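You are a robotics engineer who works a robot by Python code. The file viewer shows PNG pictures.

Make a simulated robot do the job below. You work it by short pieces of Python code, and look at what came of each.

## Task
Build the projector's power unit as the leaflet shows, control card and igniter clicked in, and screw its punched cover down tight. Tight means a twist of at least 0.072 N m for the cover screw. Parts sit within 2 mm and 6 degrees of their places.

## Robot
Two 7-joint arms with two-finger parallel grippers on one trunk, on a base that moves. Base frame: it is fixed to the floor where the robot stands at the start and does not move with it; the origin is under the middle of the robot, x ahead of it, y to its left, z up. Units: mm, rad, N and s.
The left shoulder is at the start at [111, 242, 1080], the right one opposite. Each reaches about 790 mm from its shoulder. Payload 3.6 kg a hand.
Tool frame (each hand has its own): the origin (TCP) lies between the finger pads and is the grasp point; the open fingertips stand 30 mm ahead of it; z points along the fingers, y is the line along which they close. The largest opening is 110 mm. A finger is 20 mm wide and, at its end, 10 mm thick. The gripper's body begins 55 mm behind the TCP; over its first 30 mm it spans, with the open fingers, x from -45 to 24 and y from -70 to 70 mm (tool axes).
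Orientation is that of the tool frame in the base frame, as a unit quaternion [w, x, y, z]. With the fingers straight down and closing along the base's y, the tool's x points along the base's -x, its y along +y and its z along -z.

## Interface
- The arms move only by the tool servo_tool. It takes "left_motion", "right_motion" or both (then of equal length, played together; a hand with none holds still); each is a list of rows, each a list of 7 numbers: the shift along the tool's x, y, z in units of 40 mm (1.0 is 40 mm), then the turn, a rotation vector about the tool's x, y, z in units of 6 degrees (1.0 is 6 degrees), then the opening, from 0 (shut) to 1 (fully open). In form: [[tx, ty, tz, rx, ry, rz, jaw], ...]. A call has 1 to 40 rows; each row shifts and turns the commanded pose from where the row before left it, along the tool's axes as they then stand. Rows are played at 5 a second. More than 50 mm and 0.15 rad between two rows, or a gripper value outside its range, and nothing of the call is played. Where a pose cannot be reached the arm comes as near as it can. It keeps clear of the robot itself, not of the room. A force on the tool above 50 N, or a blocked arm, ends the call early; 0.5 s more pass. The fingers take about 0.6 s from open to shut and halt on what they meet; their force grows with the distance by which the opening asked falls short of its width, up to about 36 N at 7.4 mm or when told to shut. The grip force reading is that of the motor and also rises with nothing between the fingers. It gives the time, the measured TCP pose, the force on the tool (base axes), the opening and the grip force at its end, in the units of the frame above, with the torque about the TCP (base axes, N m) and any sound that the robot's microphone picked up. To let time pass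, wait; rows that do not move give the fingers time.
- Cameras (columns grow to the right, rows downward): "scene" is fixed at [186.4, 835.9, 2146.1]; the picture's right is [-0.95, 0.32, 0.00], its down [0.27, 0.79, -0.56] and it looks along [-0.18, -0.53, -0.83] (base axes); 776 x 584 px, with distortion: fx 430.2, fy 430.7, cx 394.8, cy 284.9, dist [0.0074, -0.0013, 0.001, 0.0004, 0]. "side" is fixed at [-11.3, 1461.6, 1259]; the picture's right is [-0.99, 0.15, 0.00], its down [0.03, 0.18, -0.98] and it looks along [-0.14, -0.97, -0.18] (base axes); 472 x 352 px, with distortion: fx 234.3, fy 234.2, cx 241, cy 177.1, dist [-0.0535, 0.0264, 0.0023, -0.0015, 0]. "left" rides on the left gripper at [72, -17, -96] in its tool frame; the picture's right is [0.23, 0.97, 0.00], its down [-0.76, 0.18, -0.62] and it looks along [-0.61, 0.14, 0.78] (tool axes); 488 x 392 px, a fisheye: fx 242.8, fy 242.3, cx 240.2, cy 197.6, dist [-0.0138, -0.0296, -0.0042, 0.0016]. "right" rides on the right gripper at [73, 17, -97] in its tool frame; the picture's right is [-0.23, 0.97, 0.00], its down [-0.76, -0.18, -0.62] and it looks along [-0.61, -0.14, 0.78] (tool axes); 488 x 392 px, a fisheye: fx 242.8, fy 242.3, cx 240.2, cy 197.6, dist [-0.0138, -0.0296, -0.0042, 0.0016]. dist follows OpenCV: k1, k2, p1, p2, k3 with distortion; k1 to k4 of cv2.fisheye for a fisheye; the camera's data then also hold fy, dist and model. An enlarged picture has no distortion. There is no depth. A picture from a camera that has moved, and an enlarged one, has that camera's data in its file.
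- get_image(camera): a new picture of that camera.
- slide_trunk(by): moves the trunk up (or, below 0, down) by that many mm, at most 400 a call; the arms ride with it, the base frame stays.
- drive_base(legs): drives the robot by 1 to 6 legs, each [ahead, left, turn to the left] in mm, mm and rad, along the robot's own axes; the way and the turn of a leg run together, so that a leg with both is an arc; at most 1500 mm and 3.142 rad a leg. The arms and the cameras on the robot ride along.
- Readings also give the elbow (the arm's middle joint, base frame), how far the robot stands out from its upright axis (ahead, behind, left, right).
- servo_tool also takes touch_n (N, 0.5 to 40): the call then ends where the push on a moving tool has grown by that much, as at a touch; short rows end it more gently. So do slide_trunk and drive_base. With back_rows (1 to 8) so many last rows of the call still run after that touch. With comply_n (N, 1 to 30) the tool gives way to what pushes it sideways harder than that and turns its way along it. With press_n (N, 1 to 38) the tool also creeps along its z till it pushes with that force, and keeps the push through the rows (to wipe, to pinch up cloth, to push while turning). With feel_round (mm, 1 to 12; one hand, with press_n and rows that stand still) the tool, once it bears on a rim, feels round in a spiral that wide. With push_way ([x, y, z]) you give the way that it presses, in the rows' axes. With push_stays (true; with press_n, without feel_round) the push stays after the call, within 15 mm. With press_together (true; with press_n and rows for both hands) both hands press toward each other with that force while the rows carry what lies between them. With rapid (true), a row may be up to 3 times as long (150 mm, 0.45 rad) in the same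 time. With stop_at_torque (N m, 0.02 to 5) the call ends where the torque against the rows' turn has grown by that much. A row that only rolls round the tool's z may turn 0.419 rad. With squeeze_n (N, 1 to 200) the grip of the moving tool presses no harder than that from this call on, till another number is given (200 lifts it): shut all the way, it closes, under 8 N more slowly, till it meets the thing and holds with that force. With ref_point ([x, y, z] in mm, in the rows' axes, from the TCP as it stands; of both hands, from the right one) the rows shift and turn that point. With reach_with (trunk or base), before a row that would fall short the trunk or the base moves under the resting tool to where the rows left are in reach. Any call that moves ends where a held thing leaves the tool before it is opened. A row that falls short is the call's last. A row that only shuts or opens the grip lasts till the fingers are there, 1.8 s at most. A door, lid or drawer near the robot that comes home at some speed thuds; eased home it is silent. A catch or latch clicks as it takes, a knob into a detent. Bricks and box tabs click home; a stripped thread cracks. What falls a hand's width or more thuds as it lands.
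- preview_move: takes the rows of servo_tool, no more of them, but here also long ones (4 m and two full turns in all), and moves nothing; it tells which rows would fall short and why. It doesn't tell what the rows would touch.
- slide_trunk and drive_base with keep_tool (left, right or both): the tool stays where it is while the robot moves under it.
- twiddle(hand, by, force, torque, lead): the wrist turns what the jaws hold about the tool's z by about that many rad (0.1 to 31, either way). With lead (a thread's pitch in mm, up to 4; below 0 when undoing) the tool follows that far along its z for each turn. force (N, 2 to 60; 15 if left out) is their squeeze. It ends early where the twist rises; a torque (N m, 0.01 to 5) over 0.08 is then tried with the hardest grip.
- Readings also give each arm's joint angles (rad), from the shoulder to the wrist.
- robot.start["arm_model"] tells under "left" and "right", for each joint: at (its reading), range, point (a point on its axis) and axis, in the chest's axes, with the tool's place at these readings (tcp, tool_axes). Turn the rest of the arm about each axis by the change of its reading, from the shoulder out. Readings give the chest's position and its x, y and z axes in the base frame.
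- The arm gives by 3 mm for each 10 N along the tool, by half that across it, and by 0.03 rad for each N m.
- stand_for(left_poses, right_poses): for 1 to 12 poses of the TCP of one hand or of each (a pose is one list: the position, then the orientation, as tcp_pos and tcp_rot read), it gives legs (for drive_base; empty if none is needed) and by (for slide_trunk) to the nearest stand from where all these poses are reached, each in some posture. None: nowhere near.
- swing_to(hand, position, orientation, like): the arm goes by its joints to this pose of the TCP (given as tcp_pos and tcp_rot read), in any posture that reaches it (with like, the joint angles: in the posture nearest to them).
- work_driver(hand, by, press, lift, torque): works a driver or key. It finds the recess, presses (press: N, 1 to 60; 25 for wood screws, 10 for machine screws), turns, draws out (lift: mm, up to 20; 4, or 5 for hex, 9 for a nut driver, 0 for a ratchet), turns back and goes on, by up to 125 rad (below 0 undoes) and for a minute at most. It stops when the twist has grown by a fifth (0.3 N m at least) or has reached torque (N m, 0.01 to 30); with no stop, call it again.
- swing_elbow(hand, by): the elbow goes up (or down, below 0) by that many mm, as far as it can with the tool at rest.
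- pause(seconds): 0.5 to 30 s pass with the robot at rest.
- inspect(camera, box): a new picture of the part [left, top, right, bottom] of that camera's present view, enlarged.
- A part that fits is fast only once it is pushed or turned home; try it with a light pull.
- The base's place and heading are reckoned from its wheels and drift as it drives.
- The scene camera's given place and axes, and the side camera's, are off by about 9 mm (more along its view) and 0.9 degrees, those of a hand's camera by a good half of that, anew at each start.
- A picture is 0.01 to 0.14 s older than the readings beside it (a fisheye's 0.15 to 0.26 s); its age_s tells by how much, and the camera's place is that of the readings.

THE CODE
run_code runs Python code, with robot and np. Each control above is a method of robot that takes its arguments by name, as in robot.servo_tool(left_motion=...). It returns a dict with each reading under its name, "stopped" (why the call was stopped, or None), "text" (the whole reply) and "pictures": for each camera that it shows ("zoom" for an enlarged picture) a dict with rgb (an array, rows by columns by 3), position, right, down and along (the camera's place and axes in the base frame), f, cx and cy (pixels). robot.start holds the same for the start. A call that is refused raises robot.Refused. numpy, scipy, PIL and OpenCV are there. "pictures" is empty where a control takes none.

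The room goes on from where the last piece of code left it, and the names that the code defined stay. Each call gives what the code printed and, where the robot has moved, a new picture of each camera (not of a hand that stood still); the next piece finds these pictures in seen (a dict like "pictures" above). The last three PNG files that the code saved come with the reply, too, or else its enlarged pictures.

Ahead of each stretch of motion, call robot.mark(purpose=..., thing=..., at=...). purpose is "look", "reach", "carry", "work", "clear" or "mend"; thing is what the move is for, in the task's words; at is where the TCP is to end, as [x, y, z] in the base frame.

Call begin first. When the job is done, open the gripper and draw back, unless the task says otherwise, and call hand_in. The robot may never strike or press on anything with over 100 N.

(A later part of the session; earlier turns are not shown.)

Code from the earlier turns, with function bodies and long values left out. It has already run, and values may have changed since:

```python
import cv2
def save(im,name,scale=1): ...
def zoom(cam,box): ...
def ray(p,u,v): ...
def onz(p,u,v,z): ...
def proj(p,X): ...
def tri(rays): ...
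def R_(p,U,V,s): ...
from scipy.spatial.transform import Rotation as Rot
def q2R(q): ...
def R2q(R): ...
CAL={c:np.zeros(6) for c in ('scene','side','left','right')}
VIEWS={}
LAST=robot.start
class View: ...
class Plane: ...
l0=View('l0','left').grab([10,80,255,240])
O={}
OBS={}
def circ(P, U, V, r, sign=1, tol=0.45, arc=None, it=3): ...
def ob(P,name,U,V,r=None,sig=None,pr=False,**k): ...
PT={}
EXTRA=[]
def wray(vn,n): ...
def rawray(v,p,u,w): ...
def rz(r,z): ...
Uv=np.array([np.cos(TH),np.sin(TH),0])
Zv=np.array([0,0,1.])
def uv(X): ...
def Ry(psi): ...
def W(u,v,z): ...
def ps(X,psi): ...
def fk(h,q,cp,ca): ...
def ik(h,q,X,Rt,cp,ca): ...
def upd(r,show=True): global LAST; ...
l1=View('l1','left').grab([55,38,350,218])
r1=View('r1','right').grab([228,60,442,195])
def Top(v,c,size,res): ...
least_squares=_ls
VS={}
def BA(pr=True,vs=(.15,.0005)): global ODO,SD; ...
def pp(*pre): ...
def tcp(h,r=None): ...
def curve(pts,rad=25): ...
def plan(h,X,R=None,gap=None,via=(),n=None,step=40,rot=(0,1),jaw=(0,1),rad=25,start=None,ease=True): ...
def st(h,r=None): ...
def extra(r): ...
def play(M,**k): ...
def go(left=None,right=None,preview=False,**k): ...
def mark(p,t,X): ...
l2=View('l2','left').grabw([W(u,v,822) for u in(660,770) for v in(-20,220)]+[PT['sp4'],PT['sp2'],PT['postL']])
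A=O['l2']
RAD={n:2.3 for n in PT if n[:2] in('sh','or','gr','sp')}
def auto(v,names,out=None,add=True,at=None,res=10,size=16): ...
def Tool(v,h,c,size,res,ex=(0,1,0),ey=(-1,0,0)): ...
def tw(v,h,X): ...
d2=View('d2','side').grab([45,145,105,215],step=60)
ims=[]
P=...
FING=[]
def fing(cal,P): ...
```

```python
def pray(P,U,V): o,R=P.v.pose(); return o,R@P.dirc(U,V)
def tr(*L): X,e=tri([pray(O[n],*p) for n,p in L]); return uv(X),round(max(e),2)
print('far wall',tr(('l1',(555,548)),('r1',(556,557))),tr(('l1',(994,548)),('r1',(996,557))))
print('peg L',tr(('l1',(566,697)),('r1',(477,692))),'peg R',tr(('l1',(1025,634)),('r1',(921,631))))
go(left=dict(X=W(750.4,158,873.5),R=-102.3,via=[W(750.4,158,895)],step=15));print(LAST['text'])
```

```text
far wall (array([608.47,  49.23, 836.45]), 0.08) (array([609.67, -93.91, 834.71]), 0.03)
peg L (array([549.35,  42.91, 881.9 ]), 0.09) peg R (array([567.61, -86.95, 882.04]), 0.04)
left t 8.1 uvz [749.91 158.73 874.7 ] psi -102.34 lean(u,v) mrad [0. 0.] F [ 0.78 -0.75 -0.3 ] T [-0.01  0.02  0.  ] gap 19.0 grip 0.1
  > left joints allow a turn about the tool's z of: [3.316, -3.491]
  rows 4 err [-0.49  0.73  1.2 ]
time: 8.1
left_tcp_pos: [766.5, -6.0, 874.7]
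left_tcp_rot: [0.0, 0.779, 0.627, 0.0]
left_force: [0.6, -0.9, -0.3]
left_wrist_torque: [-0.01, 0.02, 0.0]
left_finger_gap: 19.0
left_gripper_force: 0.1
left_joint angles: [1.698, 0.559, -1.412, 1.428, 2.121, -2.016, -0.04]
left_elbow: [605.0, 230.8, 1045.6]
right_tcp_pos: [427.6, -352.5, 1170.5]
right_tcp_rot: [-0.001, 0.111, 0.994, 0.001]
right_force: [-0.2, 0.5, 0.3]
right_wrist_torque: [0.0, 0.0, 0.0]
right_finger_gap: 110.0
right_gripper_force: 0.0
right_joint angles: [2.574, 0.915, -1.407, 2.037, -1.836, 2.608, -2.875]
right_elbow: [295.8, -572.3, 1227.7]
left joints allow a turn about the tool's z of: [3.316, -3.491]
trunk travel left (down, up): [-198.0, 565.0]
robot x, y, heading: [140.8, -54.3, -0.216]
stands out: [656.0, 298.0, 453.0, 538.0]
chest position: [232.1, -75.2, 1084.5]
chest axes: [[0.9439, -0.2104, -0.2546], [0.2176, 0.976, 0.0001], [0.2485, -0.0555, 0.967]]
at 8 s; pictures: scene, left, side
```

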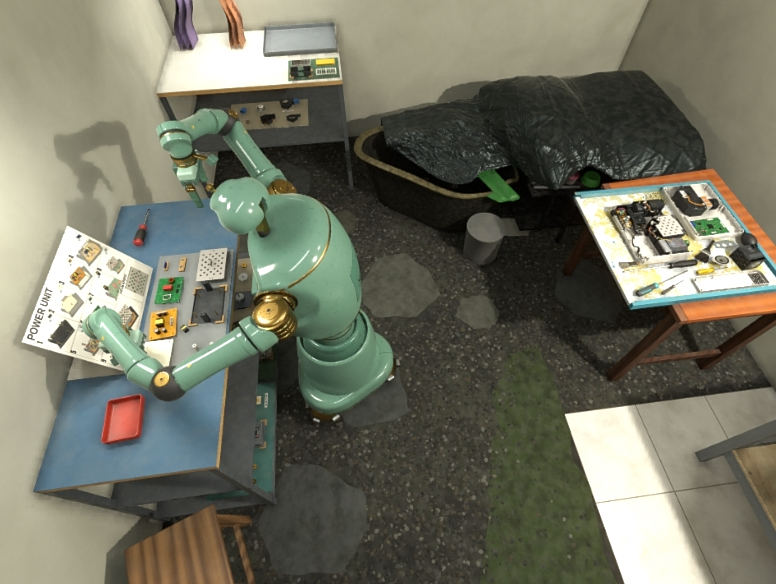

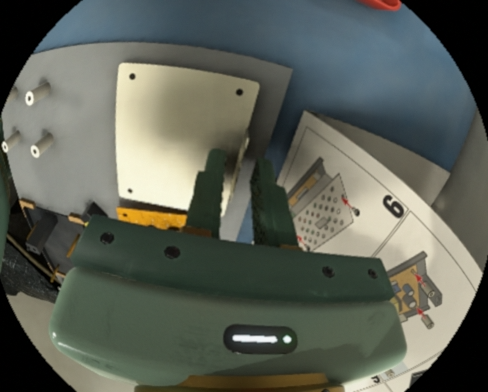

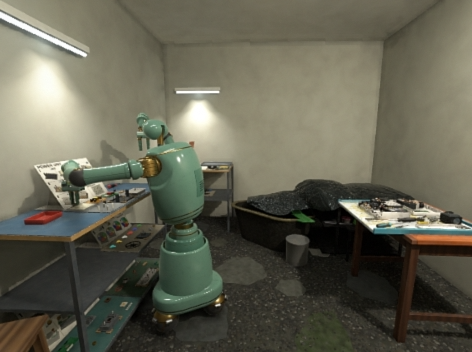

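```python
def grabp(v,pts,m=14):
    # few tiles that cover the given world points
    q=[]
    for X in pts:
        o,R=v.pose(); q.append(proj(v.p,v.o0+v.R0@(R.T@(np.array(X)-o)))[0])
    w,h={'scene':(120,90),'side':(76,56)}.get(v.cam,(76,76));G=[]
    for p in q:
        if not(0<p[0]<v.p['rgb'].shape[1] and 0<p[1]<v.p['rgb'].shape[0]): continue
        for g in G:
            a=np.array(g+[p])
            if np.ptp(a[:,0])<w-2*m and np.ptp(a[:,1])<h-2*m: g.append(p);break
        else: G.append([p])
    for g in G:
        a=np.array(g); v.grab([*a.min(0),*a.max(0)])
    return v
nm=['shFL','shNL','shNR','sp1','sp3']
l3=grabp(View('l3','left'),[PT[n] for n in nm+['tabL','tabR']]);auto(l3,nm)
Tool(l3,'left',(0,0,22),(70,70),10).show('a.png',pts=[PT['tabL'],PT['tabR'],tw(l3,'left',[0,0,22])],gamma=.7);
```

```text
l3 shFL d(u,v) -0.16 -0.27 r 2.36 e 0.10 c 0.97 
l3 shNL d(u,v) -0.11 -0.48 r 2.34 e 0.11 c 0.96 
l3 shNR d(u,v) 0.14 -0.47 r 2.34 e 0.15 c 0.96 
l3 sp1 d(u,v) 0.07 -0.43 r 2.03 e 0.78 c 0.92 
l3 sp3 d(u,v) 0.05 -0.53 r 2.23 e 0.35 c 0.95
at 8 s; pictures: a.png
```

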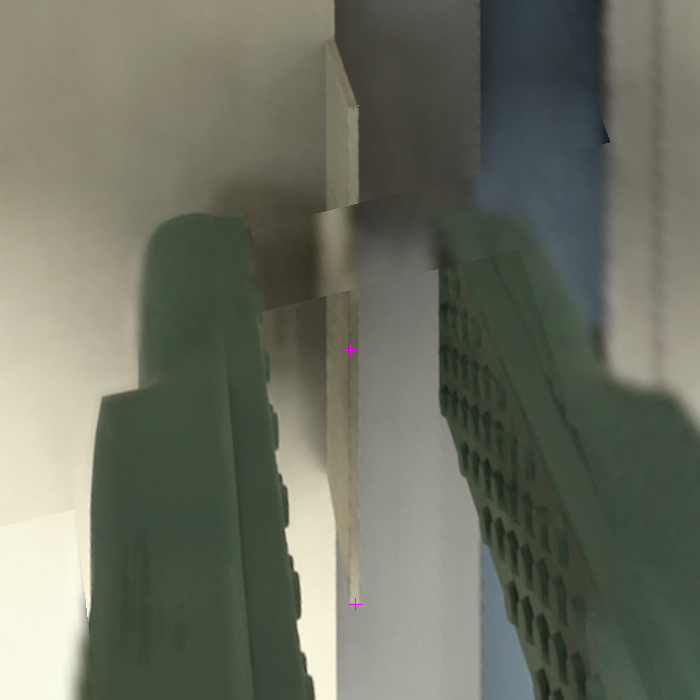

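```python
def jaw(h,gap,**k): return play({h:[[0,0,0,0,0,0,gap/110]]},**k)
jaw('left',0,squeeze_n=30)
p,R=tcp('left')
HOLD={}
HOLD['left']={n:(PT[n]-p)@R for n in('shFL','shFR','shNL','shNR')}
T=p+W(-146.75,-180.26,0)
mark('carry','insulating sheet',T-5*Zv)
go(left=dict(X=T+56*Zv,via=[p+68*Zv,T+68*Zv],rad=40))
def held(h,name,names,fix=(),out='b.png'):
    v=View(name,h);X=[tw(v,h,HOLD[h][n]) for n in names];grabp(v,X+[PT[n] for n in fix])
    return v,auto(v,names,out,add=False,at=X)
l4,D=held('left','l4',['shFL','shNL','shNR'],['postL'])
Top(l4,W(560,-10,885),(200,160),5).show('a.png',pts=[PT[n] for n in PT if n[:3] in('pin','pos')]);
```

```text
left t 9.0 uvz [751.03 158.27 875.  ] psi -102.34 lean(u,v) mrad [-2.81 -0.31] F [1.78 0.29 1.7 ] T [ 0.01 -0.03  0.03] gap 0.2 grip 18.7
  > left_mean force: [0.71, -0.09, 0.1]
  > right_mean force: [-0.17, 0.03, 0.09]
  > left joints allow a turn about the tool's z of: [3.316, -3.491]
left t 11.5 uvz [602.51 -21.21 928.1 ] psi -102.34 lean(u,v) mrad [-2.81 -0.31] F [-0.14  0.17  0.8 ] T [ 0.   -0.02  0.  ] gap 0.2 grip 19.4
  > left joints allow a turn about the tool's z of: [4.189, -3.142]
  rows 11 err [-1.77  0.78 -2.9 ]
l4 shFL d(u,v) 0.08 -2.28 r 2.36 e 0.10 c 0.97 
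l4 shNL d(u,v) -0.06 -2.45 r 2.37 e 0.10 c 0.96 
l4 shNR d(u,v) 0.23 -2.54 r 2.37 e 0.10 c 0.96
at 12 s; pictures: scene, left, side, b.png, a.png
```

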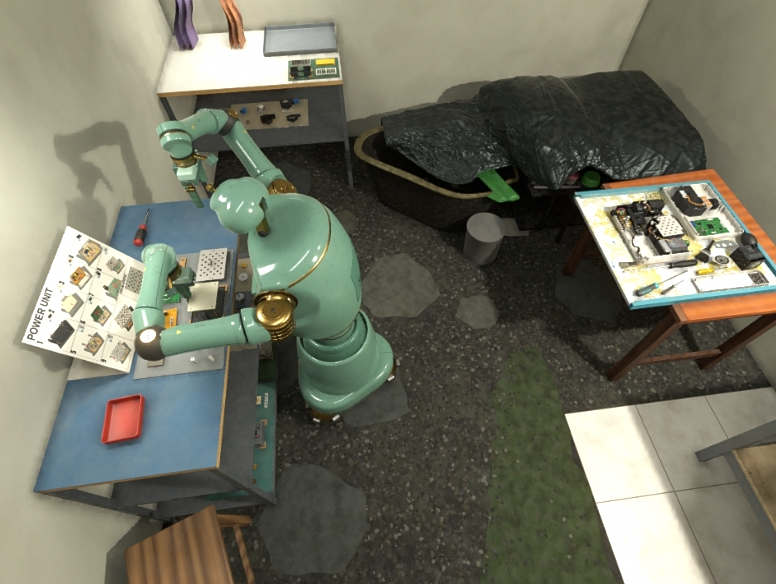

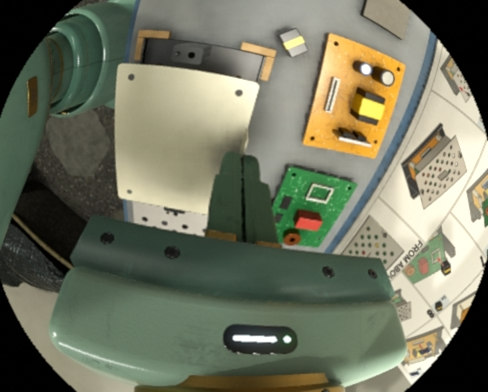

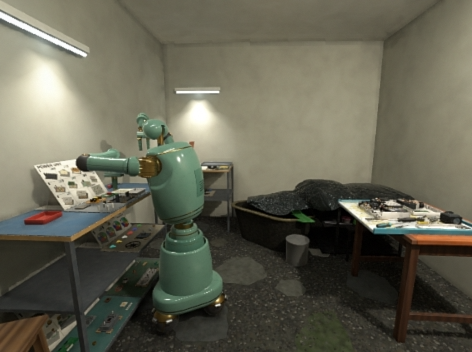

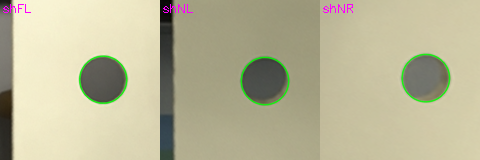

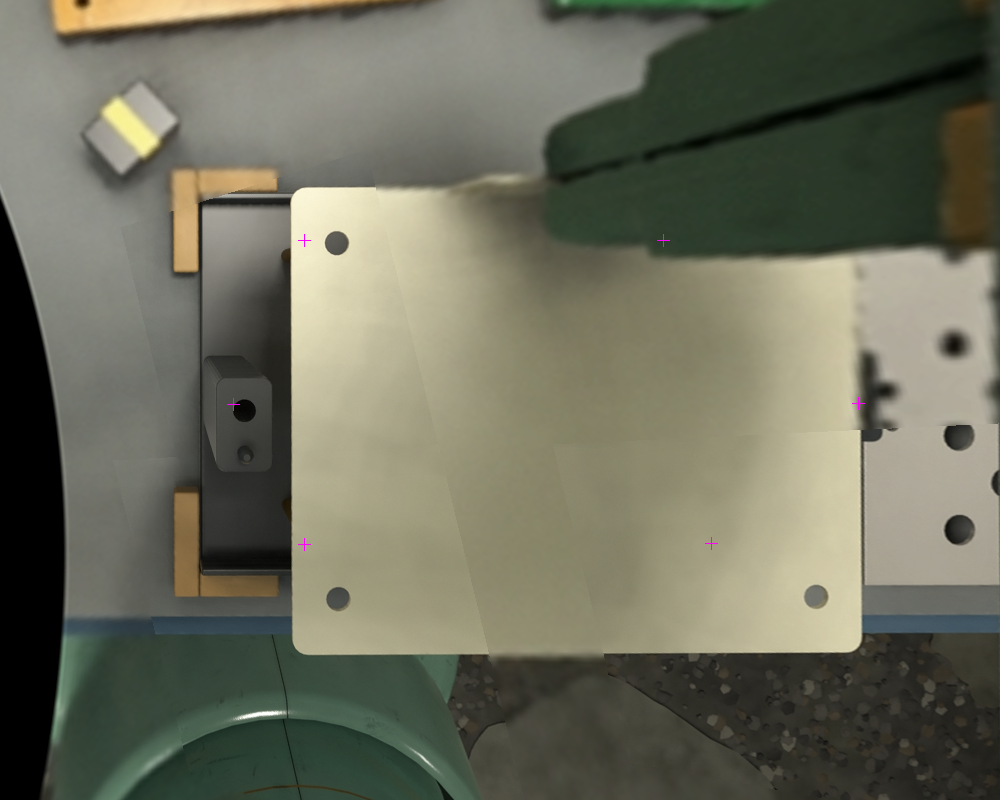

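```python
for v in(l0,l1,l2,l3,l4):
    p,R=tcp('left',v.rd);print(v.name,(v.o0-p)@R,Rot.from_matrix(R.T@v.R0).as_rotvec()*1e3)
r=robot.get_image(camera='left');print(r.keys(),r['text'],r['pictures']['left']['position'],l4.o0,seen['left']['position'])
nm=['orFL','orFR','orNL','orNR','grFL','grFR','postL','coil','cvNL']
grabp(l4,[PT[n] for n in nm]);auto(l4,nm,'a.png')
for n in D: print(n,D[n]*1e3,OBS[('l3',n)][0]*1e3)
```

```text
l0 [ 73.19 -16.9  -96.65] [-568.4  -450.28 1287.97]
l1 [ 72.78 -15.42 -97.25] [-568.5  -450.7  1288.73]
l2 [ 73.16 -16.52 -97.6 ] [-565.47 -450.73 1288.44]
l3 [ 72.77 -15.51 -98.6 ] [-567.57 -452.   1284.84]
l4 [ 71.14 -16.05 -97.58] [-566.28 -449.74 1286.66]
dict_keys(['stopped', 'text', 'taken', 'pictures']) taken [ 583.7  -77.2 1025.7] [ 583.7  -77.2 1025.7] [ 583.7  -77.2 1025.7]
l4 orFL d(u,v) -5.45 -3.28 r 2.25 e 0.21 c 0.60 
l4 orFR d(u,v) -5.50 -1.50 r 2.27 e 0.10 c 0.56 
l4 orNL d(u,v) -3.71 -3.10 r 2.25 e 0.20 c 0.95 
l4 orNR d(u,v) -3.89 -1.18 r 2.29 e 0.10 c 0.97 
l4 grFL d(u,v) -5.27 -0.06 r 2.27 e 0.28 c 0.54 BAD
l4 grFR d(u,v) -5.14 1.40 r 2.25 e 0.37 c 0.63 
l4 postL d(u,v) -1.19 -2.24 r 2.35 e 0.10 c 0.95 
l4 coil d(u,v) -3.17 1.39 r 4.67 e 2.63 c 0.47 BAD
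l4 cvNL d(u,v) -0.62 1.13 r 3.78 e 0.16 c 0.95 
shFL [  -4.76 -419.95  907.54] [  -2.37 -422.06  906.57]
shNL [-420.85 -466.4   778.05] [-416.69 -468.71  778.89]
shNR [-441.81  -22.3   896.83] [-439.15  -25.95  898.04]
at 12 s; pictures: a.png
```

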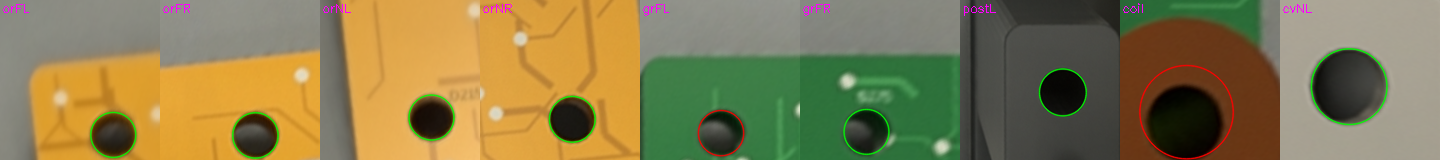

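```python
EXTRA[:]=EXTRA[1:]
BA(vs=(1.5,.003));pp('sh','pin','post','or','gr')
HE={}
def handeye():
    for h in('left','right'):
        vs=[v for v in VIEWS.values() if v.cam==h and sum(k[0]==v.name for k in OBS)>=6 and v.name[1:]!='0']
        Rs=Rot.from_matrix([tcp(h,v.rd)[1].T@v.pose()[1] for v in vs]);Rm=Rs.mean()
        print(h,[v.name for v in vs],'\n',(Rs*Rm.inv()).as_rotvec()*1e3)
        Rc=Rm.as_matrix();L=[]
        for v,hh,d,X in FING:
            if hh==h: p,R=tcp(h,v.rd);L.append(((X-p)@R,Rc@d))
        o,e=tri(L);HE[h]=(o,Rc);print(o,e)
def true(v):
    o,R=v.pose();oc,Rc=HE[v.cam];Rt=R@Rc.T;return o-Rt@oc,Rt
def rep(v):
    p,R=true(v);q,Q=tcp(v.cam,v.rd);pc=v.o0-Q@[72.6,-16.5 if v.cam=='left' else 16.5,-97]
    print(v.name,'true',uv(p),'true-read',uv(p-q),'true-camread',uv(p-pc),'rot',uv(Rot.from_matrix(R@Q.T).as_rotvec())*1e3)
handeye()
for v in VIEWS.values():
    if v.cam in HE: rep(v)
```

```text
scene [-4.74  2.4  11.55 -0.69 11.92 15.41] +- [2.63 2.46 2.73 0.78 1.78 2.51]
left [-1.17 -3.69 -8.64  2.72  7.65 -0.38] +- [1.06 1.68 2.07 1.51 2.23 2.59]
right [ 2.82 -0.59 -0.72  0.28 11.61 -0.04] +- [1.41 1.85 2.25 2.15 2.66 2.94]
l0 [ 1.99 -0.85 -0.03 -0.35 -2.11  1.1 ]
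l1 [-1.17 -1.31 -0.14  0.37  1.02  0.45]
l2 [-0.41 -0.19  1.03 -1.04  1.21 -1.64]
l3 [-0.15 -0.13  0.93  0.71 -0.94  0.09]
l4 [ 1.26  0.93 -3.5   0.99  1.83  1.05]
r0 [ 1.51 -1.79 -1.54  0.97 -0.81  1.33]
r1 [ 0.48  0.15  0.25 -0.9   2.8  -0.2 ]
odo [-1.26  2.08 -1.46]
rms 0.62 worst [(('l0', 'ig2'), 3.4), (('l0', 'ig1'), 2.2), (('r0', 'ig4'), 2.1), (('r0', 'scr1'), 1.5), (('l1', 'cardL'), 1.4), (('s0', 'ig2'), 1.4)]
grFL [739.78 -55.93 829.17] [1.08 1.08 2.47]
grFR [ 739.91 -138.79  829.18] [1.17 1.07 2.47]
grNL [669.8  -55.89 829.19] [1.06 1.03 2.47]
grNR [ 669.77 -149.83  829.21] [1.16 1.03 2.47]
orFL [732.62  88.5  829.23] [1.05 1.1  2.46]
orFR [741.36   5.96 829.23] [1.05 1.09 2.46]
orNL [662.92  81.09 829.18] [1.04 1.04 2.46]
orNR [672.85 -12.36 829.22] [1.04 1.04 2.46]
pinFL [592.64  23.89 856.35] [1.04 1.03 2.46]
pinFR [592.58 -58.95 856.36] [1.06 1.03 2.46]
pinNL [522.54  24.04 856.37] [1.04 1.06 2.46]
pinNR [522.57 -70.02 856.36] [1.06 1.07 2.46]
postL [557.71  42.11 873.66] [1.03 1.02 2.45]
postR [557.77 -87.87 873.63] [1.06 1.04 2.45]
shFL [739.72 204.25 828.6 ] [1.13 1.14 2.46]
shFR [739.76 121.25 828.63] [1.06 1.12 2.46]
shNL [669.68 204.18 828.62] [1.14 1.07 2.46]
shNR [669.72 110.16 828.58] [1.06 1.05 2.46]
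left ['l1', 'l2', 'l4'] 
 [[-1.33 -0.83  1.29]
 [ 1.76 -0.81 -0.49]
 [-0.43  1.64 -0.79]]
[  80.24  -18.92 -106.36] [0.036240815368445624, 0.036240815368456386]
right ['r1'] 
 [[-0.  0. -0.]]
[  73.27   20.08 -102.25] [0.05897721530993838, 0.058977215309939136]
r0 true [ 382.28 -148.15 1165.14] true-read [-2.22  0.04 -4.46] true-camread [-2.12  0.58 -5.21] rot [-0.08  3.05 -5.76]
l0 true [ 380.52  154.72 1079.48] true-read [-1.7   0.14 -5.62] true-camread [-1.21  0.66 -5.28] rot [-0.21 -1.85 -2.92]
l1 true [ 555.98   43.2  1079.83] true-read [-1.05 -0.85 -5.27] true-camread [-0.88 -1.93 -5.53] rot [ 1.32 -0.83 -1.29]
r1 true [ 492.58 -252.8  1164.94] true-read [-0.53 -0.81 -5.86] true-camread [ 0.77 -0.22 -5.17] rot [ 0.  0. -0.]
l2 true [755.58 158.63 909.01] true-read [-1.02  0.06 -5.19] true-camread [-1.01 -0.5  -5.79] rot [-0.81  1.76  0.49]
l3 true [750.02 158.37 870.68] true-read [ 0.11 -0.36 -4.02] true-camread [-0.88 -0.53 -5.62] rot [-1.87  2.92  0.87]
l4 true [603.37 -20.64 926.98] true-read [ 0.86  0.58 -1.12] true-camread [ 0.41  2.03 -1.7 ] rot [ 1.64 -0.43  0.79]
at 12 s; pictures: none, as the robot has not moved
```

```python
def fit_held(v,D,st_=1.0,sr=.015,pr=True):
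    h=v.cam;oc,Rc=HE[h];H=HOLD[h];nn=list(D);X=np.array([H[n] for n in nn]);d=np.array([Rc@D[n] for n in nn]);c=np.array([0,0,25.])
    tf=lambda x,X:(X-c)@Rot.from_rotvec(x[3:]).as_matrix().T+c+x[:3]
    f=least_squares(lambda x:np.r_[np.cross(tf(x,X)-oc,d).ravel()/.06,x[:3]/st_,x[3:]/sr],np.zeros(6))
    if pr: print('slip',f.x[:3],f.x[3:]*1e3,'res',np.abs(f.fun[:-6]).max()*.06)
    HOLD[h]={n:tf(f.x,H[n]) for n in H}
def where(v):
    p,R=true(v);return {n:p+R@X for n,X in HOLD[v.cam].items()}
def offs(v,pre,tgt='pin'):
    Wd=where(v);E=[]
    for c in('FL','FR','NL','NR'):
        E.append(Wd[pre+c]-PT[tgt+c]);print(c,uv(E[-1]))
    A=np.array([PT[tgt+c] for c in('FL','FR','NL','NR')]);A-=A.mean(0);E=np.array(E)
    yaw=np.sum(A[:,0]*E[:,1]-A[:,1]*E[:,0])/np.sum(A[:,:2]**2);print('mean',uv(E.mean(0)),'yaw mrad',yaw*1e3);return E.mean(0),yaw
p,R=true(l3);HOLD['left']={n:(PT[n]-p)@R for n in('shFL','shFR','shNL','shNR')}
fit_held(l4,D);e,yaw=offs(l4,'sh')
s4=grabp(View('s4','scene'),[PT['pinNL'],PT['pinFR']]);d4=View('d4','side').grab([95,170,150,210],step=55)
Top(s4,W(560,-20,860),(200,160),5).show('a.png',pts=[PT[n] for n in PT if n[:3] in('pin','pos')]+list(where(l4).values()));
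Plane(d4,W(560,-20,860),(200,120),5,ex=-Uv,ey=-Zv).show('b.png');
r4=grabp(View('r4','right'),[PT['pinNL'],PT['pinFR']])
Top(r4,W(560,-20,860),(200,160),5).show('c.png',pts=[PT[n] for n in PT if n[:3] in('pin','pos')]+list(where(l4).values()));
```

```text
slip [-0.14 -0.3  -1.06] [-0.63 -0.43 -1.44] res 0.028297224591142367
FL [ 0.1   1.31 29.72]
FR [ 0.32  1.16 29.52]
NL [ 0.17  1.   29.65]
NR [ 0.31  1.04 29.35]
mean [ 0.23  1.13 29.56] yaw mrad 2.380375547593319
at 12 s; pictures: a.png, b.png, c.png
```

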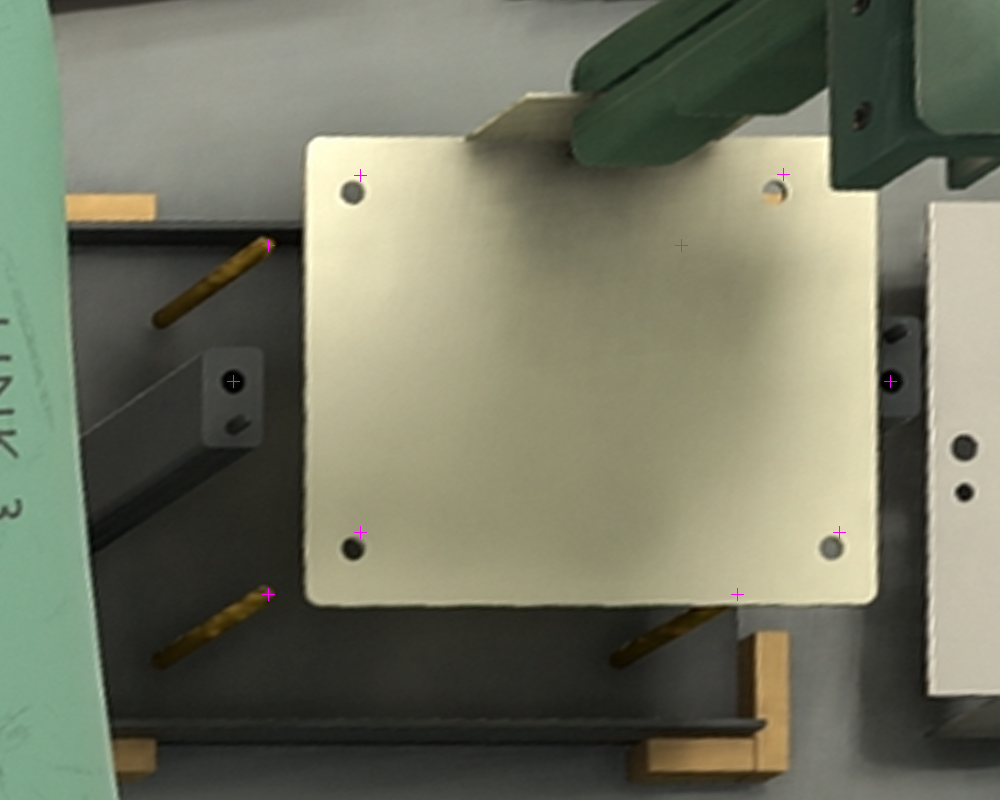

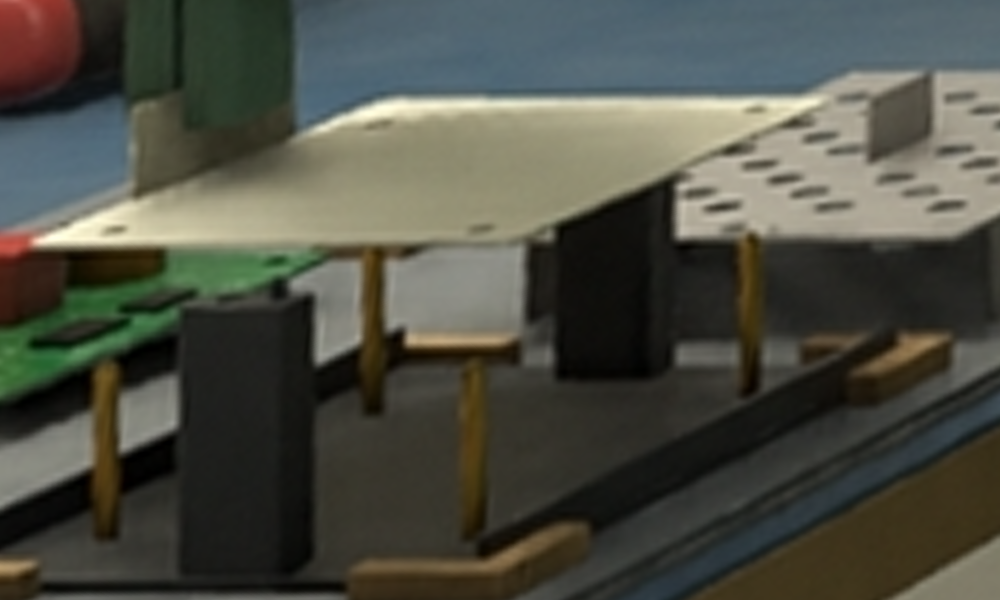

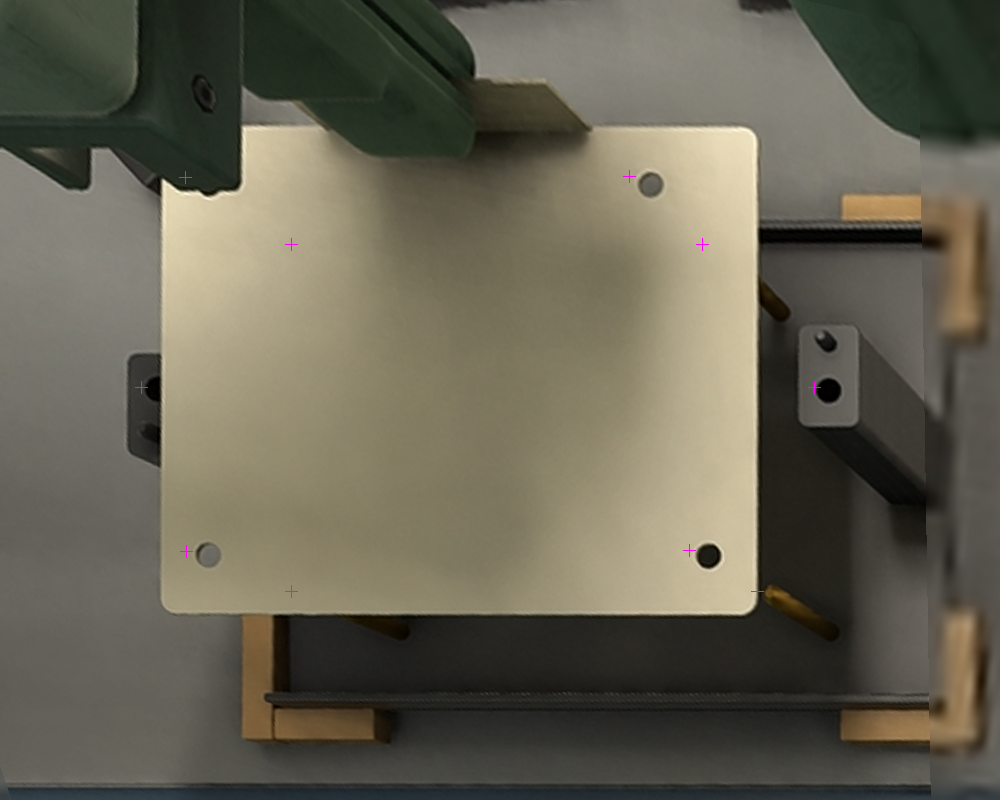

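```python
upd(robot.pause(seconds=.5),False);st('left')
nm=['orFL','orFR','orNL','orNR','grFR','postL','cvNL']
l5,D=held('left','l5',['shFL','shNL','shNR'],nm,out=None);auto(l5,nm)
nr=['postR','cvFL','cvNL','cvNR','cvF4','cvsL','cvsR','grNR','grFR','sp2','sp4']
r5=grabp(View('r5','right'),[PT[n] for n in nr]);auto(r5,nr)
for k in('l1','r1','l2','l3','l4'): VS[k]=(2,.002)
VS['l2']=VS['l3']=(.8,.002);VS['l4']=(4,.003)
BA(vs=(.4,.002));handeye()
for v in VIEWS.values():
    if v.cam in HE: rep(v)
p,R=true(l3);HOLD['left']={n:(PT[n]-p)@R for n in('shFL','shFR','shNL','shNR')}
fit_held(l5,D);e,yaw=offs(l5,'sh')
s5=grabp(View('s5','scene'),[PT['pinNL'],PT['pinFR']]);Wd=where(l5)
auto(s5,list(Wd),add=False,at=list(Wd.values()));auto(s5,['postL','postR','cvsL']);
```

```text
left t 12.0 uvz [602.49 -21.12 928.3 ] psi -102.34 lean(u,v) mrad [-2.81 -0.31] F [-0.38  0.33  0.  ] T [ 0.   -0.02  0.02] gap 0.2 grip 19.6
l5 shFL d(u,v) -0.51 -0.38 r 2.29 e 0.10 c 0.98 
l5 shNL d(u,v) 1.44 -0.37 r 2.31 e 0.10 c 0.96 
l5 shNR d(u,v) 1.41 2.19 r 2.30 e 0.10 c 0.97 
l5 orFL d(u,v) 0.87 -0.33 r 2.33 e 0.19 c 0.95 
l5 orFR d(u,v) 0.93 -0.73 r 2.32 e 0.19 c 0.93 
l5 orNL d(u,v) 0.66 -0.32 r 2.32 e 0.20 c 0.96 
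l5 orNR d(u,v) 0.71 -0.88 r 2.35 e 0.10 c 0.96 
l5 grFR d(u,v) 0.86 -1.42 r 2.29 e 0.52 c 0.74 
l5 postL d(u,v) 0.09 -0.58 r 2.44 e 0.09 c 0.98 
l5 cvNL d(u,v) -0.14 -1.94 r 3.90 e 0.31 c 0.96 
r5 postR d(u,v) -0.50 -2.99 r 2.40 e 0.23 c 0.96 
r5 cvFL d(u,v) -0.78 -3.04 r 3.86 e 0.31 c 0.77 
r5 cvNL d(u,v) -0.59 -2.79 r 3.89 e 0.19 c 0.84 
r5 cvNR d(u,v) -0.86 -2.71 r 3.89 e 0.17 c 0.86 
r5 cvF4 d(u,v) -1.05 -2.97 r 3.86 e 0.31 c 0.80 
r5 cvsL d(u,v) -0.66 -2.93 r 2.69 e 0.14 c 0.97 
r5 cvsR d(u,v) -1.01 -2.73 r 2.68 e 0.32 c 0.97 
r5 grNR d(u,v) -1.00 -3.17 r 2.32 e 0.30 c 0.96 
r5 grFR d(u,v) -1.39 -3.43 r 2.34 e 0.52 c 0.83 
r5 sp2 d(u,v) -0.07 -3.44 r 2.20 e 0.72 c 0.91 
r5 sp4 d(u,v) 0.11 -3.53 r 2.12 e 0.78 c 0.91 
scene [-4.75  0.91 12.67 -0.66 11.1  14.36] +- [2.1  2.1  2.48 0.74 1.43 1.93]
left [-0.97 -3.4  -7.32  2.52  8.89 -1.47] +- [0.64 1.53 1.92 1.07 1.64 1.96]
right [ 3.55  0.18 -0.2  -0.51 14.02 -1.62] +- [0.71 1.6  1.96 1.36 1.84 2.11]
l0 [ 0.11 -1.12 -1.22 -0.35 -2.67  1.05]
l1 [-2.81 -1.11 -1.03  0.42  0.56  0.43]
l2 [-0.13  0.34  0.37 -0.93  0.87 -1.53]
l3 [ 0.06  0.34  0.2   0.3  -0.85  0.23]
l4 [ 1.76  1.73 -4.01  1.36  1.34  1.07]
l5 [ 0.03 -0.35  0.07  0.24  0.98  1.08]
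r0 [-0.72 -1.7  -1.27  1.52 -2.36  1.84]
r1 [-1.28  0.61  0.75 -0.21  1.26  0.33]
r5 [ 0.16  0.01 -0.09 -1.37  1.15 -0.47]
odo [-1.72  0.48 -2.42]
rms 0.61 worst [(('l0', 'ig2'), 3.4), (('l0', 'ig1'), 2.2), (('r0', 'ig4'), 2.1), (('r0', 'scr1'), 1.5), (('l1', 'cardL'), 1.4), (('s0', 'ig2'), 1.4)]
left ['l1', 'l2', 'l4', 'l5'] 
 [[-1.35 -0.81  1.32]
 [ 1.56 -0.69 -0.43]
 [-0.38  1.97 -0.71]
 [ 0.17 -0.47 -0.19]]
[  80.23  -19.02 -106.34] [0.0339857463391345, 0.03398574633912407]
right ['r1', 'r5'] 
 [[-0.24  0.39  0.35]
 [ 0.24 -0.39 -0.35]]
[  73.37   20.   -102.23] [0.15023231474487378, 0.15023231474488644]
r0 true [ 383.47 -149.57 1165.07] true-read [-1.02 -1.38 -4.53] true-camread [-0.93 -0.85 -5.28] rot [ 0.04  3.36 -6.11]
l0 true [ 381.31  153.32 1079.4 ] true-read [-0.91 -1.26 -5.7 ] true-camread [-0.41 -0.74 -5.35] rot [-0.25 -1.91 -2.99]
l1 true [ 556.93   42.02 1079.81] true-read [-0.1  -2.02 -5.29] true-camread [ 0.08 -3.1  -5.54] rot [ 1.35 -0.82 -1.33]
r1 true [ 493.96 -254.08 1164.89] true-read [ 0.85 -2.09 -5.91] true-camread [ 2.15 -1.5  -5.22] rot [ 0.24  0.39 -0.35]
l2 true [756.39 157.72 909.03] true-read [-0.21 -0.85 -5.17] true-camread [-0.19 -1.41 -5.77] rot [-0.69  1.56  0.43]
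l3 true [750.82 157.5  870.75] true-read [ 0.91 -1.24 -3.95] true-camread [-0.08 -1.4  -5.55] rot [-2.18  2.28  1.05]
l4 true [604.45 -21.76 927.01] true-read [ 1.94 -0.55 -1.09] true-camread [ 1.49  0.91 -1.67] rot [ 1.97 -0.38  0.7 ]
r4 true [ 493.54 -253.08 1164.77] true-read [ 0.14 -0.75 -5.73] true-camread [ 1.44 -0.16 -5.04] rot [-0.79  1.15 -0.56]
l5 true [602.92 -23.09 922.9 ] true-read [ 0.43 -1.98 -5.4 ] true-camread [-0.1  -0.64 -5.97] rot [-0.47  0.17  0.19]
r5 true [ 493.63 -252.91 1164.95] true-read [ 0.41 -2.28 -4.95] true-camread [ 1.62  0.13 -4.86] rot [-0.24 -0.39  0.35]
slip [-0.18 -0.23 -0.98] [ 1.07  0.16 -0.98] res 0.02302884180075182
FL [-1.35 -0.15 25.49]
FR [-1.24 -0.31 25.39]
NL [-1.28 -0.38 25.62]
NR [-1.26 -0.34 25.44]
mean [-1.28 -0.3  25.49] yaw mrad 1.1612457711439192
s5 shFL d(u,v) 0.02 -0.00 r 2.34 e 0.80 c 0.95 
s5 shFR d(u,v) 0.04 -0.13 r 2.41 e 0.70 c 0.75 
s5 shNL d(u,v) -0.07 0.30 r 2.20 e 0.79 c 0.93 
s5 shNR d(u,v) 0.16 -0.03 r 2.33 e 0.68 c 0.94 
s5 postL d(u,v) 0.06 0.15 r 2.30 e 0.57 c 0.93 
s5 postR d(u,v) 0.01 -0.04 r 2.36 e 0.72 c 0.62 
s5 cvsL d(u,v) 0.15 -0.09 r 2.65 e 0.79 c 0.95
at 12 s; pictures: scene, side, 147_zoom.png, 148_zoom.png, 150_zoom.png
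```

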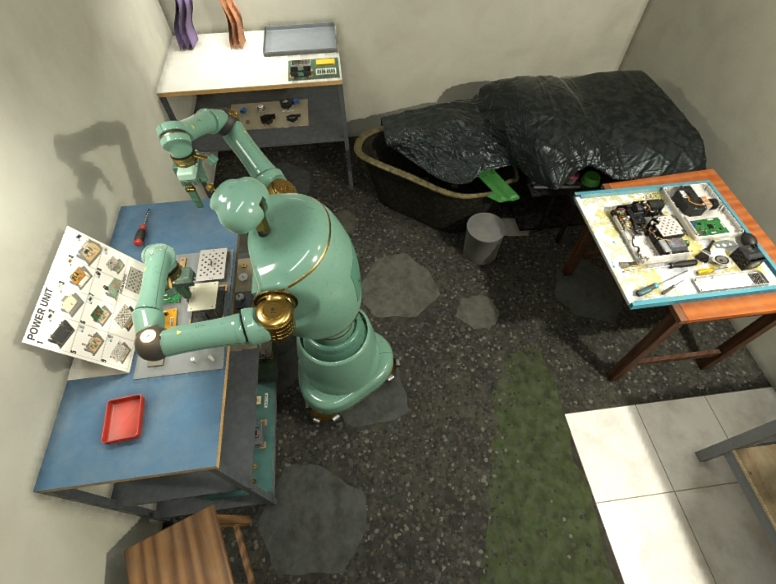

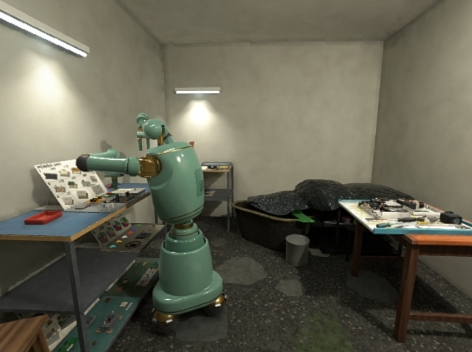

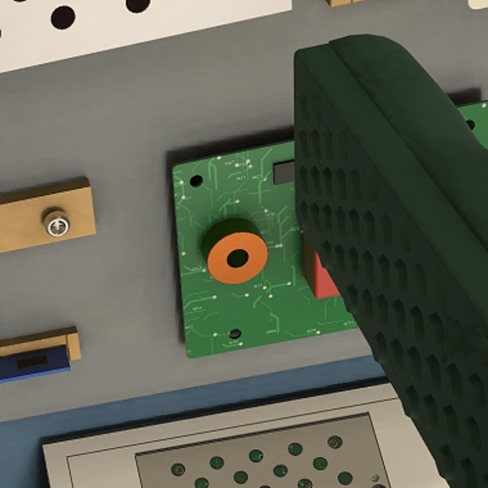

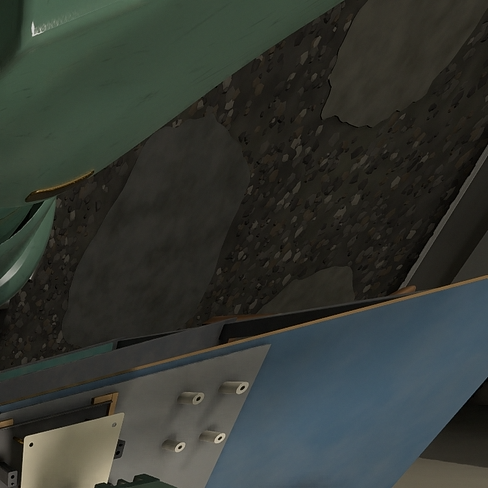

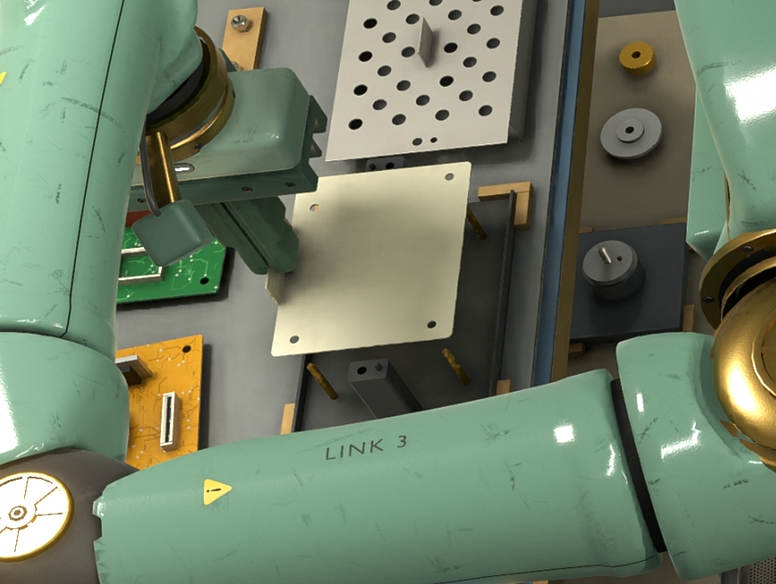

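```python
NOM={'left':np.array([72.2,-16.7,-96.5]),'right':np.array([73,16.7,-97.2])}
HE0=dict(HE)
EXTRA.append(lambda cal,P:np.concatenate([(HE0[h][1]@cal[h][:3]-(HE0[h][0]-NOM[h]))/.3 for h in HE0]))
BA(pr=False,vs=(.4,.002));handeye()
def locate(v,names,out=None,grab=True,pr=False):
    if grab: grabp(v,[PT[n] for n in names])
    import io,contextlib
    for k in range(2):
        with contextlib.redirect_stdout(io.StringIO()) as so: D=auto(v,names,out,add=False)
        nn=list(D)
        if len(nn)<2: print('locate: too few',so.getvalue());return v
        X=np.array([PT[n] for n in nn]);d=np.array([D[n] for n in nn])
        def res(x):
            o,R=v.pose(None,x);return np.r_[np.cross(X-o,d@R.T).ravel()/.08,x[:3]/1.5,x[3:]/.002]
        f=least_squares(res,np.zeros(6),x_scale=[1,1,1,.003,.003,.003]);f=least_squares(res,f.x,loss='cauchy',f_scale=2.5,x_scale=[1,1,1,.003,.003,.003]);v.d=f.x
    if pr: print(so.getvalue())
    e=np.linalg.norm(f.fun[:-6].reshape(-1,3),axis=1)*.08
    print('loc',{n:round(float(a),2) for n,a in zip(nn,e)});v.D=D;rep(v);return v
def rel(h,d,R=None,gap=None,via=(),still=2,step=40,n=None,rot=(0,1),jaw=(0,1),rad=25,ease=True,**k):
    p,R0=tcp(h)
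    m=plan(h,p+d,R,gap,[p+a for a in via],n=n,step=step,rot=rot,jaw=jaw,rad=rad,ease=ease)
    m=np.vstack([m]+[np.r_[np.zeros(6),m[-1,6]]]*still)
    return play({h:m},**k)
p,R=true(l3);HOLD['left']={n:(PT[n]-p)@R for n in('shFL','shFR','shNL','shNR')}
fit_held(l5,D);e,yaw=offs(l5,'sh');rep(l5)
rel('left',-e+4.5*Zv,step=7)
l6=locate(View('l6','left'),['orFL','orFR','orNL','orNR','postL','grNL'],'a.png');e,yaw=offs(l6,'sh')
```

```text
scene [-4.09 -2.08  6.84 -1.37 11.06 15.14] +- [1.57 1.33 1.19 0.68 1.08 1.21]
left [ -0.51  -0.47 -12.54   2.33   8.82  -0.87] +- [0.26 0.26 0.27 1.06 1.26 1.4 ]
right [ 3.33  2.45 -4.71 -1.36 14.72 -0.68] +- [0.27 0.28 0.27 1.33 1.46 1.58]
odo [-0.91  1.09 -2.58]
rms 0.63 worst [(('l0', 'ig2'), 3.4), (('l0', 'ig1'), 2.2), (('r0', 'ig4'), 2.2), (('r0', 'scr1'), 1.5), (('l0', 'shNR'), 1.5), (('s0', 'ig2'), 1.4)]
left ['l1', 'l2', 'l4', 'l5'] 
 [[-1.68 -1.19  1.25]
 [ 1.42 -0.65 -0.52]
 [-0.24  2.16 -0.65]
 [ 0.51 -0.32 -0.08]]
[  80.24  -19.01 -106.34] [0.0032777584721966012, 0.003277758472186235]
right ['r1', 'r5'] 
 [[ 0.1   0.81  0.42]
 [-0.1  -0.81 -0.42]]
[  73.53   19.87 -102.19] [0.1035004586279355, 0.10350045862795425]
slip [-0.16 -0.25 -1.06] [-0.22 -0.4  -1.17] res 0.027270075389623116
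FL [-1.32 -0.1  25.64]
FR [-1.2  -0.27 25.54]
NL [-1.25 -0.33 25.69]
NR [-1.22 -0.27 25.52]
mean [-1.25 -0.24 25.6 ] yaw mrad 1.0832480805612756
l5 true [602.91 -22.23 928.59] true-read [ 0.42 -1.11  0.29] true-camread [-0.11  0.22 -0.29] rot [-0.32  0.51  0.08]
left t 13.3 uvz [605.91 -21.29 909.6 ] psi -102.34 lean(u,v) mrad [-2.81 -0.31] F [ 0.02 -0.1   0.2 ] T [ 0.   -0.02  0.01] gap 0.2 grip 19.6
  > left_mean force: [-0.15, 0.02, -0.08]
  > right_mean force: [0.05, -0.28, -0.07]
  > left joints allow a turn about the tool's z of: [4.189, -3.316]
loc {'orFL': 0.03, 'orFR': 0.03, 'orNL': 0.04, 'orNR': 0.03, 'postL': 0.02, 'grNL': 0.01}
l6 true [604.87 -21.98 909.76] true-read [-1.04 -0.7   0.16] true-camread [ 0.03  0.38 -0.71] rot [0.13 1.21 0.32]
FL [0.6  0.16 6.84]
FR [ 0.74 -0.01  6.71]
NL [ 0.67 -0.08  6.94]
NR [ 0.72 -0.02  6.73]
mean [0.68 0.01 6.8 ] yaw mrad 1.3291951570778655
at 13 s; pictures: scene, left, side, a.png
```

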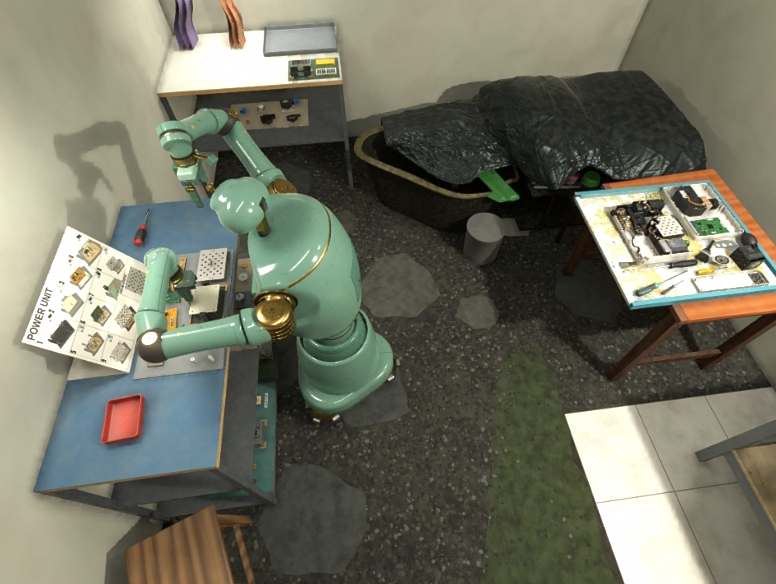

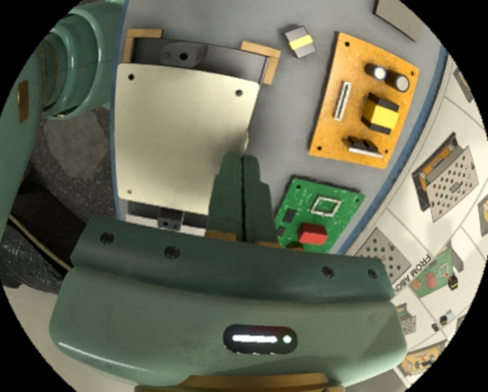

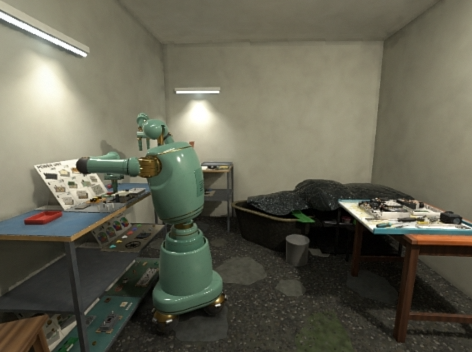

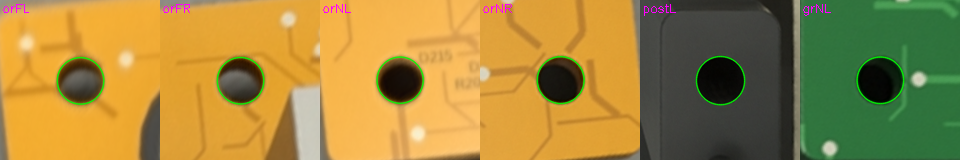

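```python
print(PT['pinFL'][2],PT['pbFL'][2])
rel('left',W(-.5,0,-40),via=[W(-.5,0,-3)],step=4,ease=False,touch_n=4,rad=1)
l7=locate(View('l7','left'),['orFL','orFR','orNL','orNR','postL','grNL']);e,yaw=offs(l7,'sh')
grabp(l7,list(where(l7).values())+[W(558,-20,830)])
Top(l7,W(558,-20,829),(160,130),6).show('a.png',pts=list(where(l7).values()));
```

```text
861.9025192436293 828.0771065434357
left t 16.2 uvz [605.41 -20.88 870.9 ] psi -102.34 lean(u,v) mrad [-2.81 -0.31] F [ 0.11 -0.49  1.7 ] T [ 0.02 -0.02  0.01] gap 0.2 grip 19.7
  > left_mean force: [-0.08, 0.47, 1.46]
  > right_mean force: [0.36, 0.12, -0.22]
  > left joints allow a turn about the tool's z of: [4.014, -3.316]
loc {'orFL': 0.06, 'orFR': 0.01, 'orNL': 0.01, 'orNR': 0.1, 'postL': 0.06, 'grNL': 0.01}
l7 true [604.93 -21.51 870.41] true-read [-0.48 -0.63 -0.49] true-camread [-0.05 -0.41  0.53] rot [0.65 0.43 1.43]
FL [  0.65   0.64 -32.51]
FR [  0.87   0.47 -32.68]
NL [  0.72   0.32 -32.45]
NR [  0.87   0.38 -32.72]
mean [  0.77   0.45 -32.59] yaw mrad 2.4364318787862067
at 16 s; pictures: scene, left, side, a.png
```

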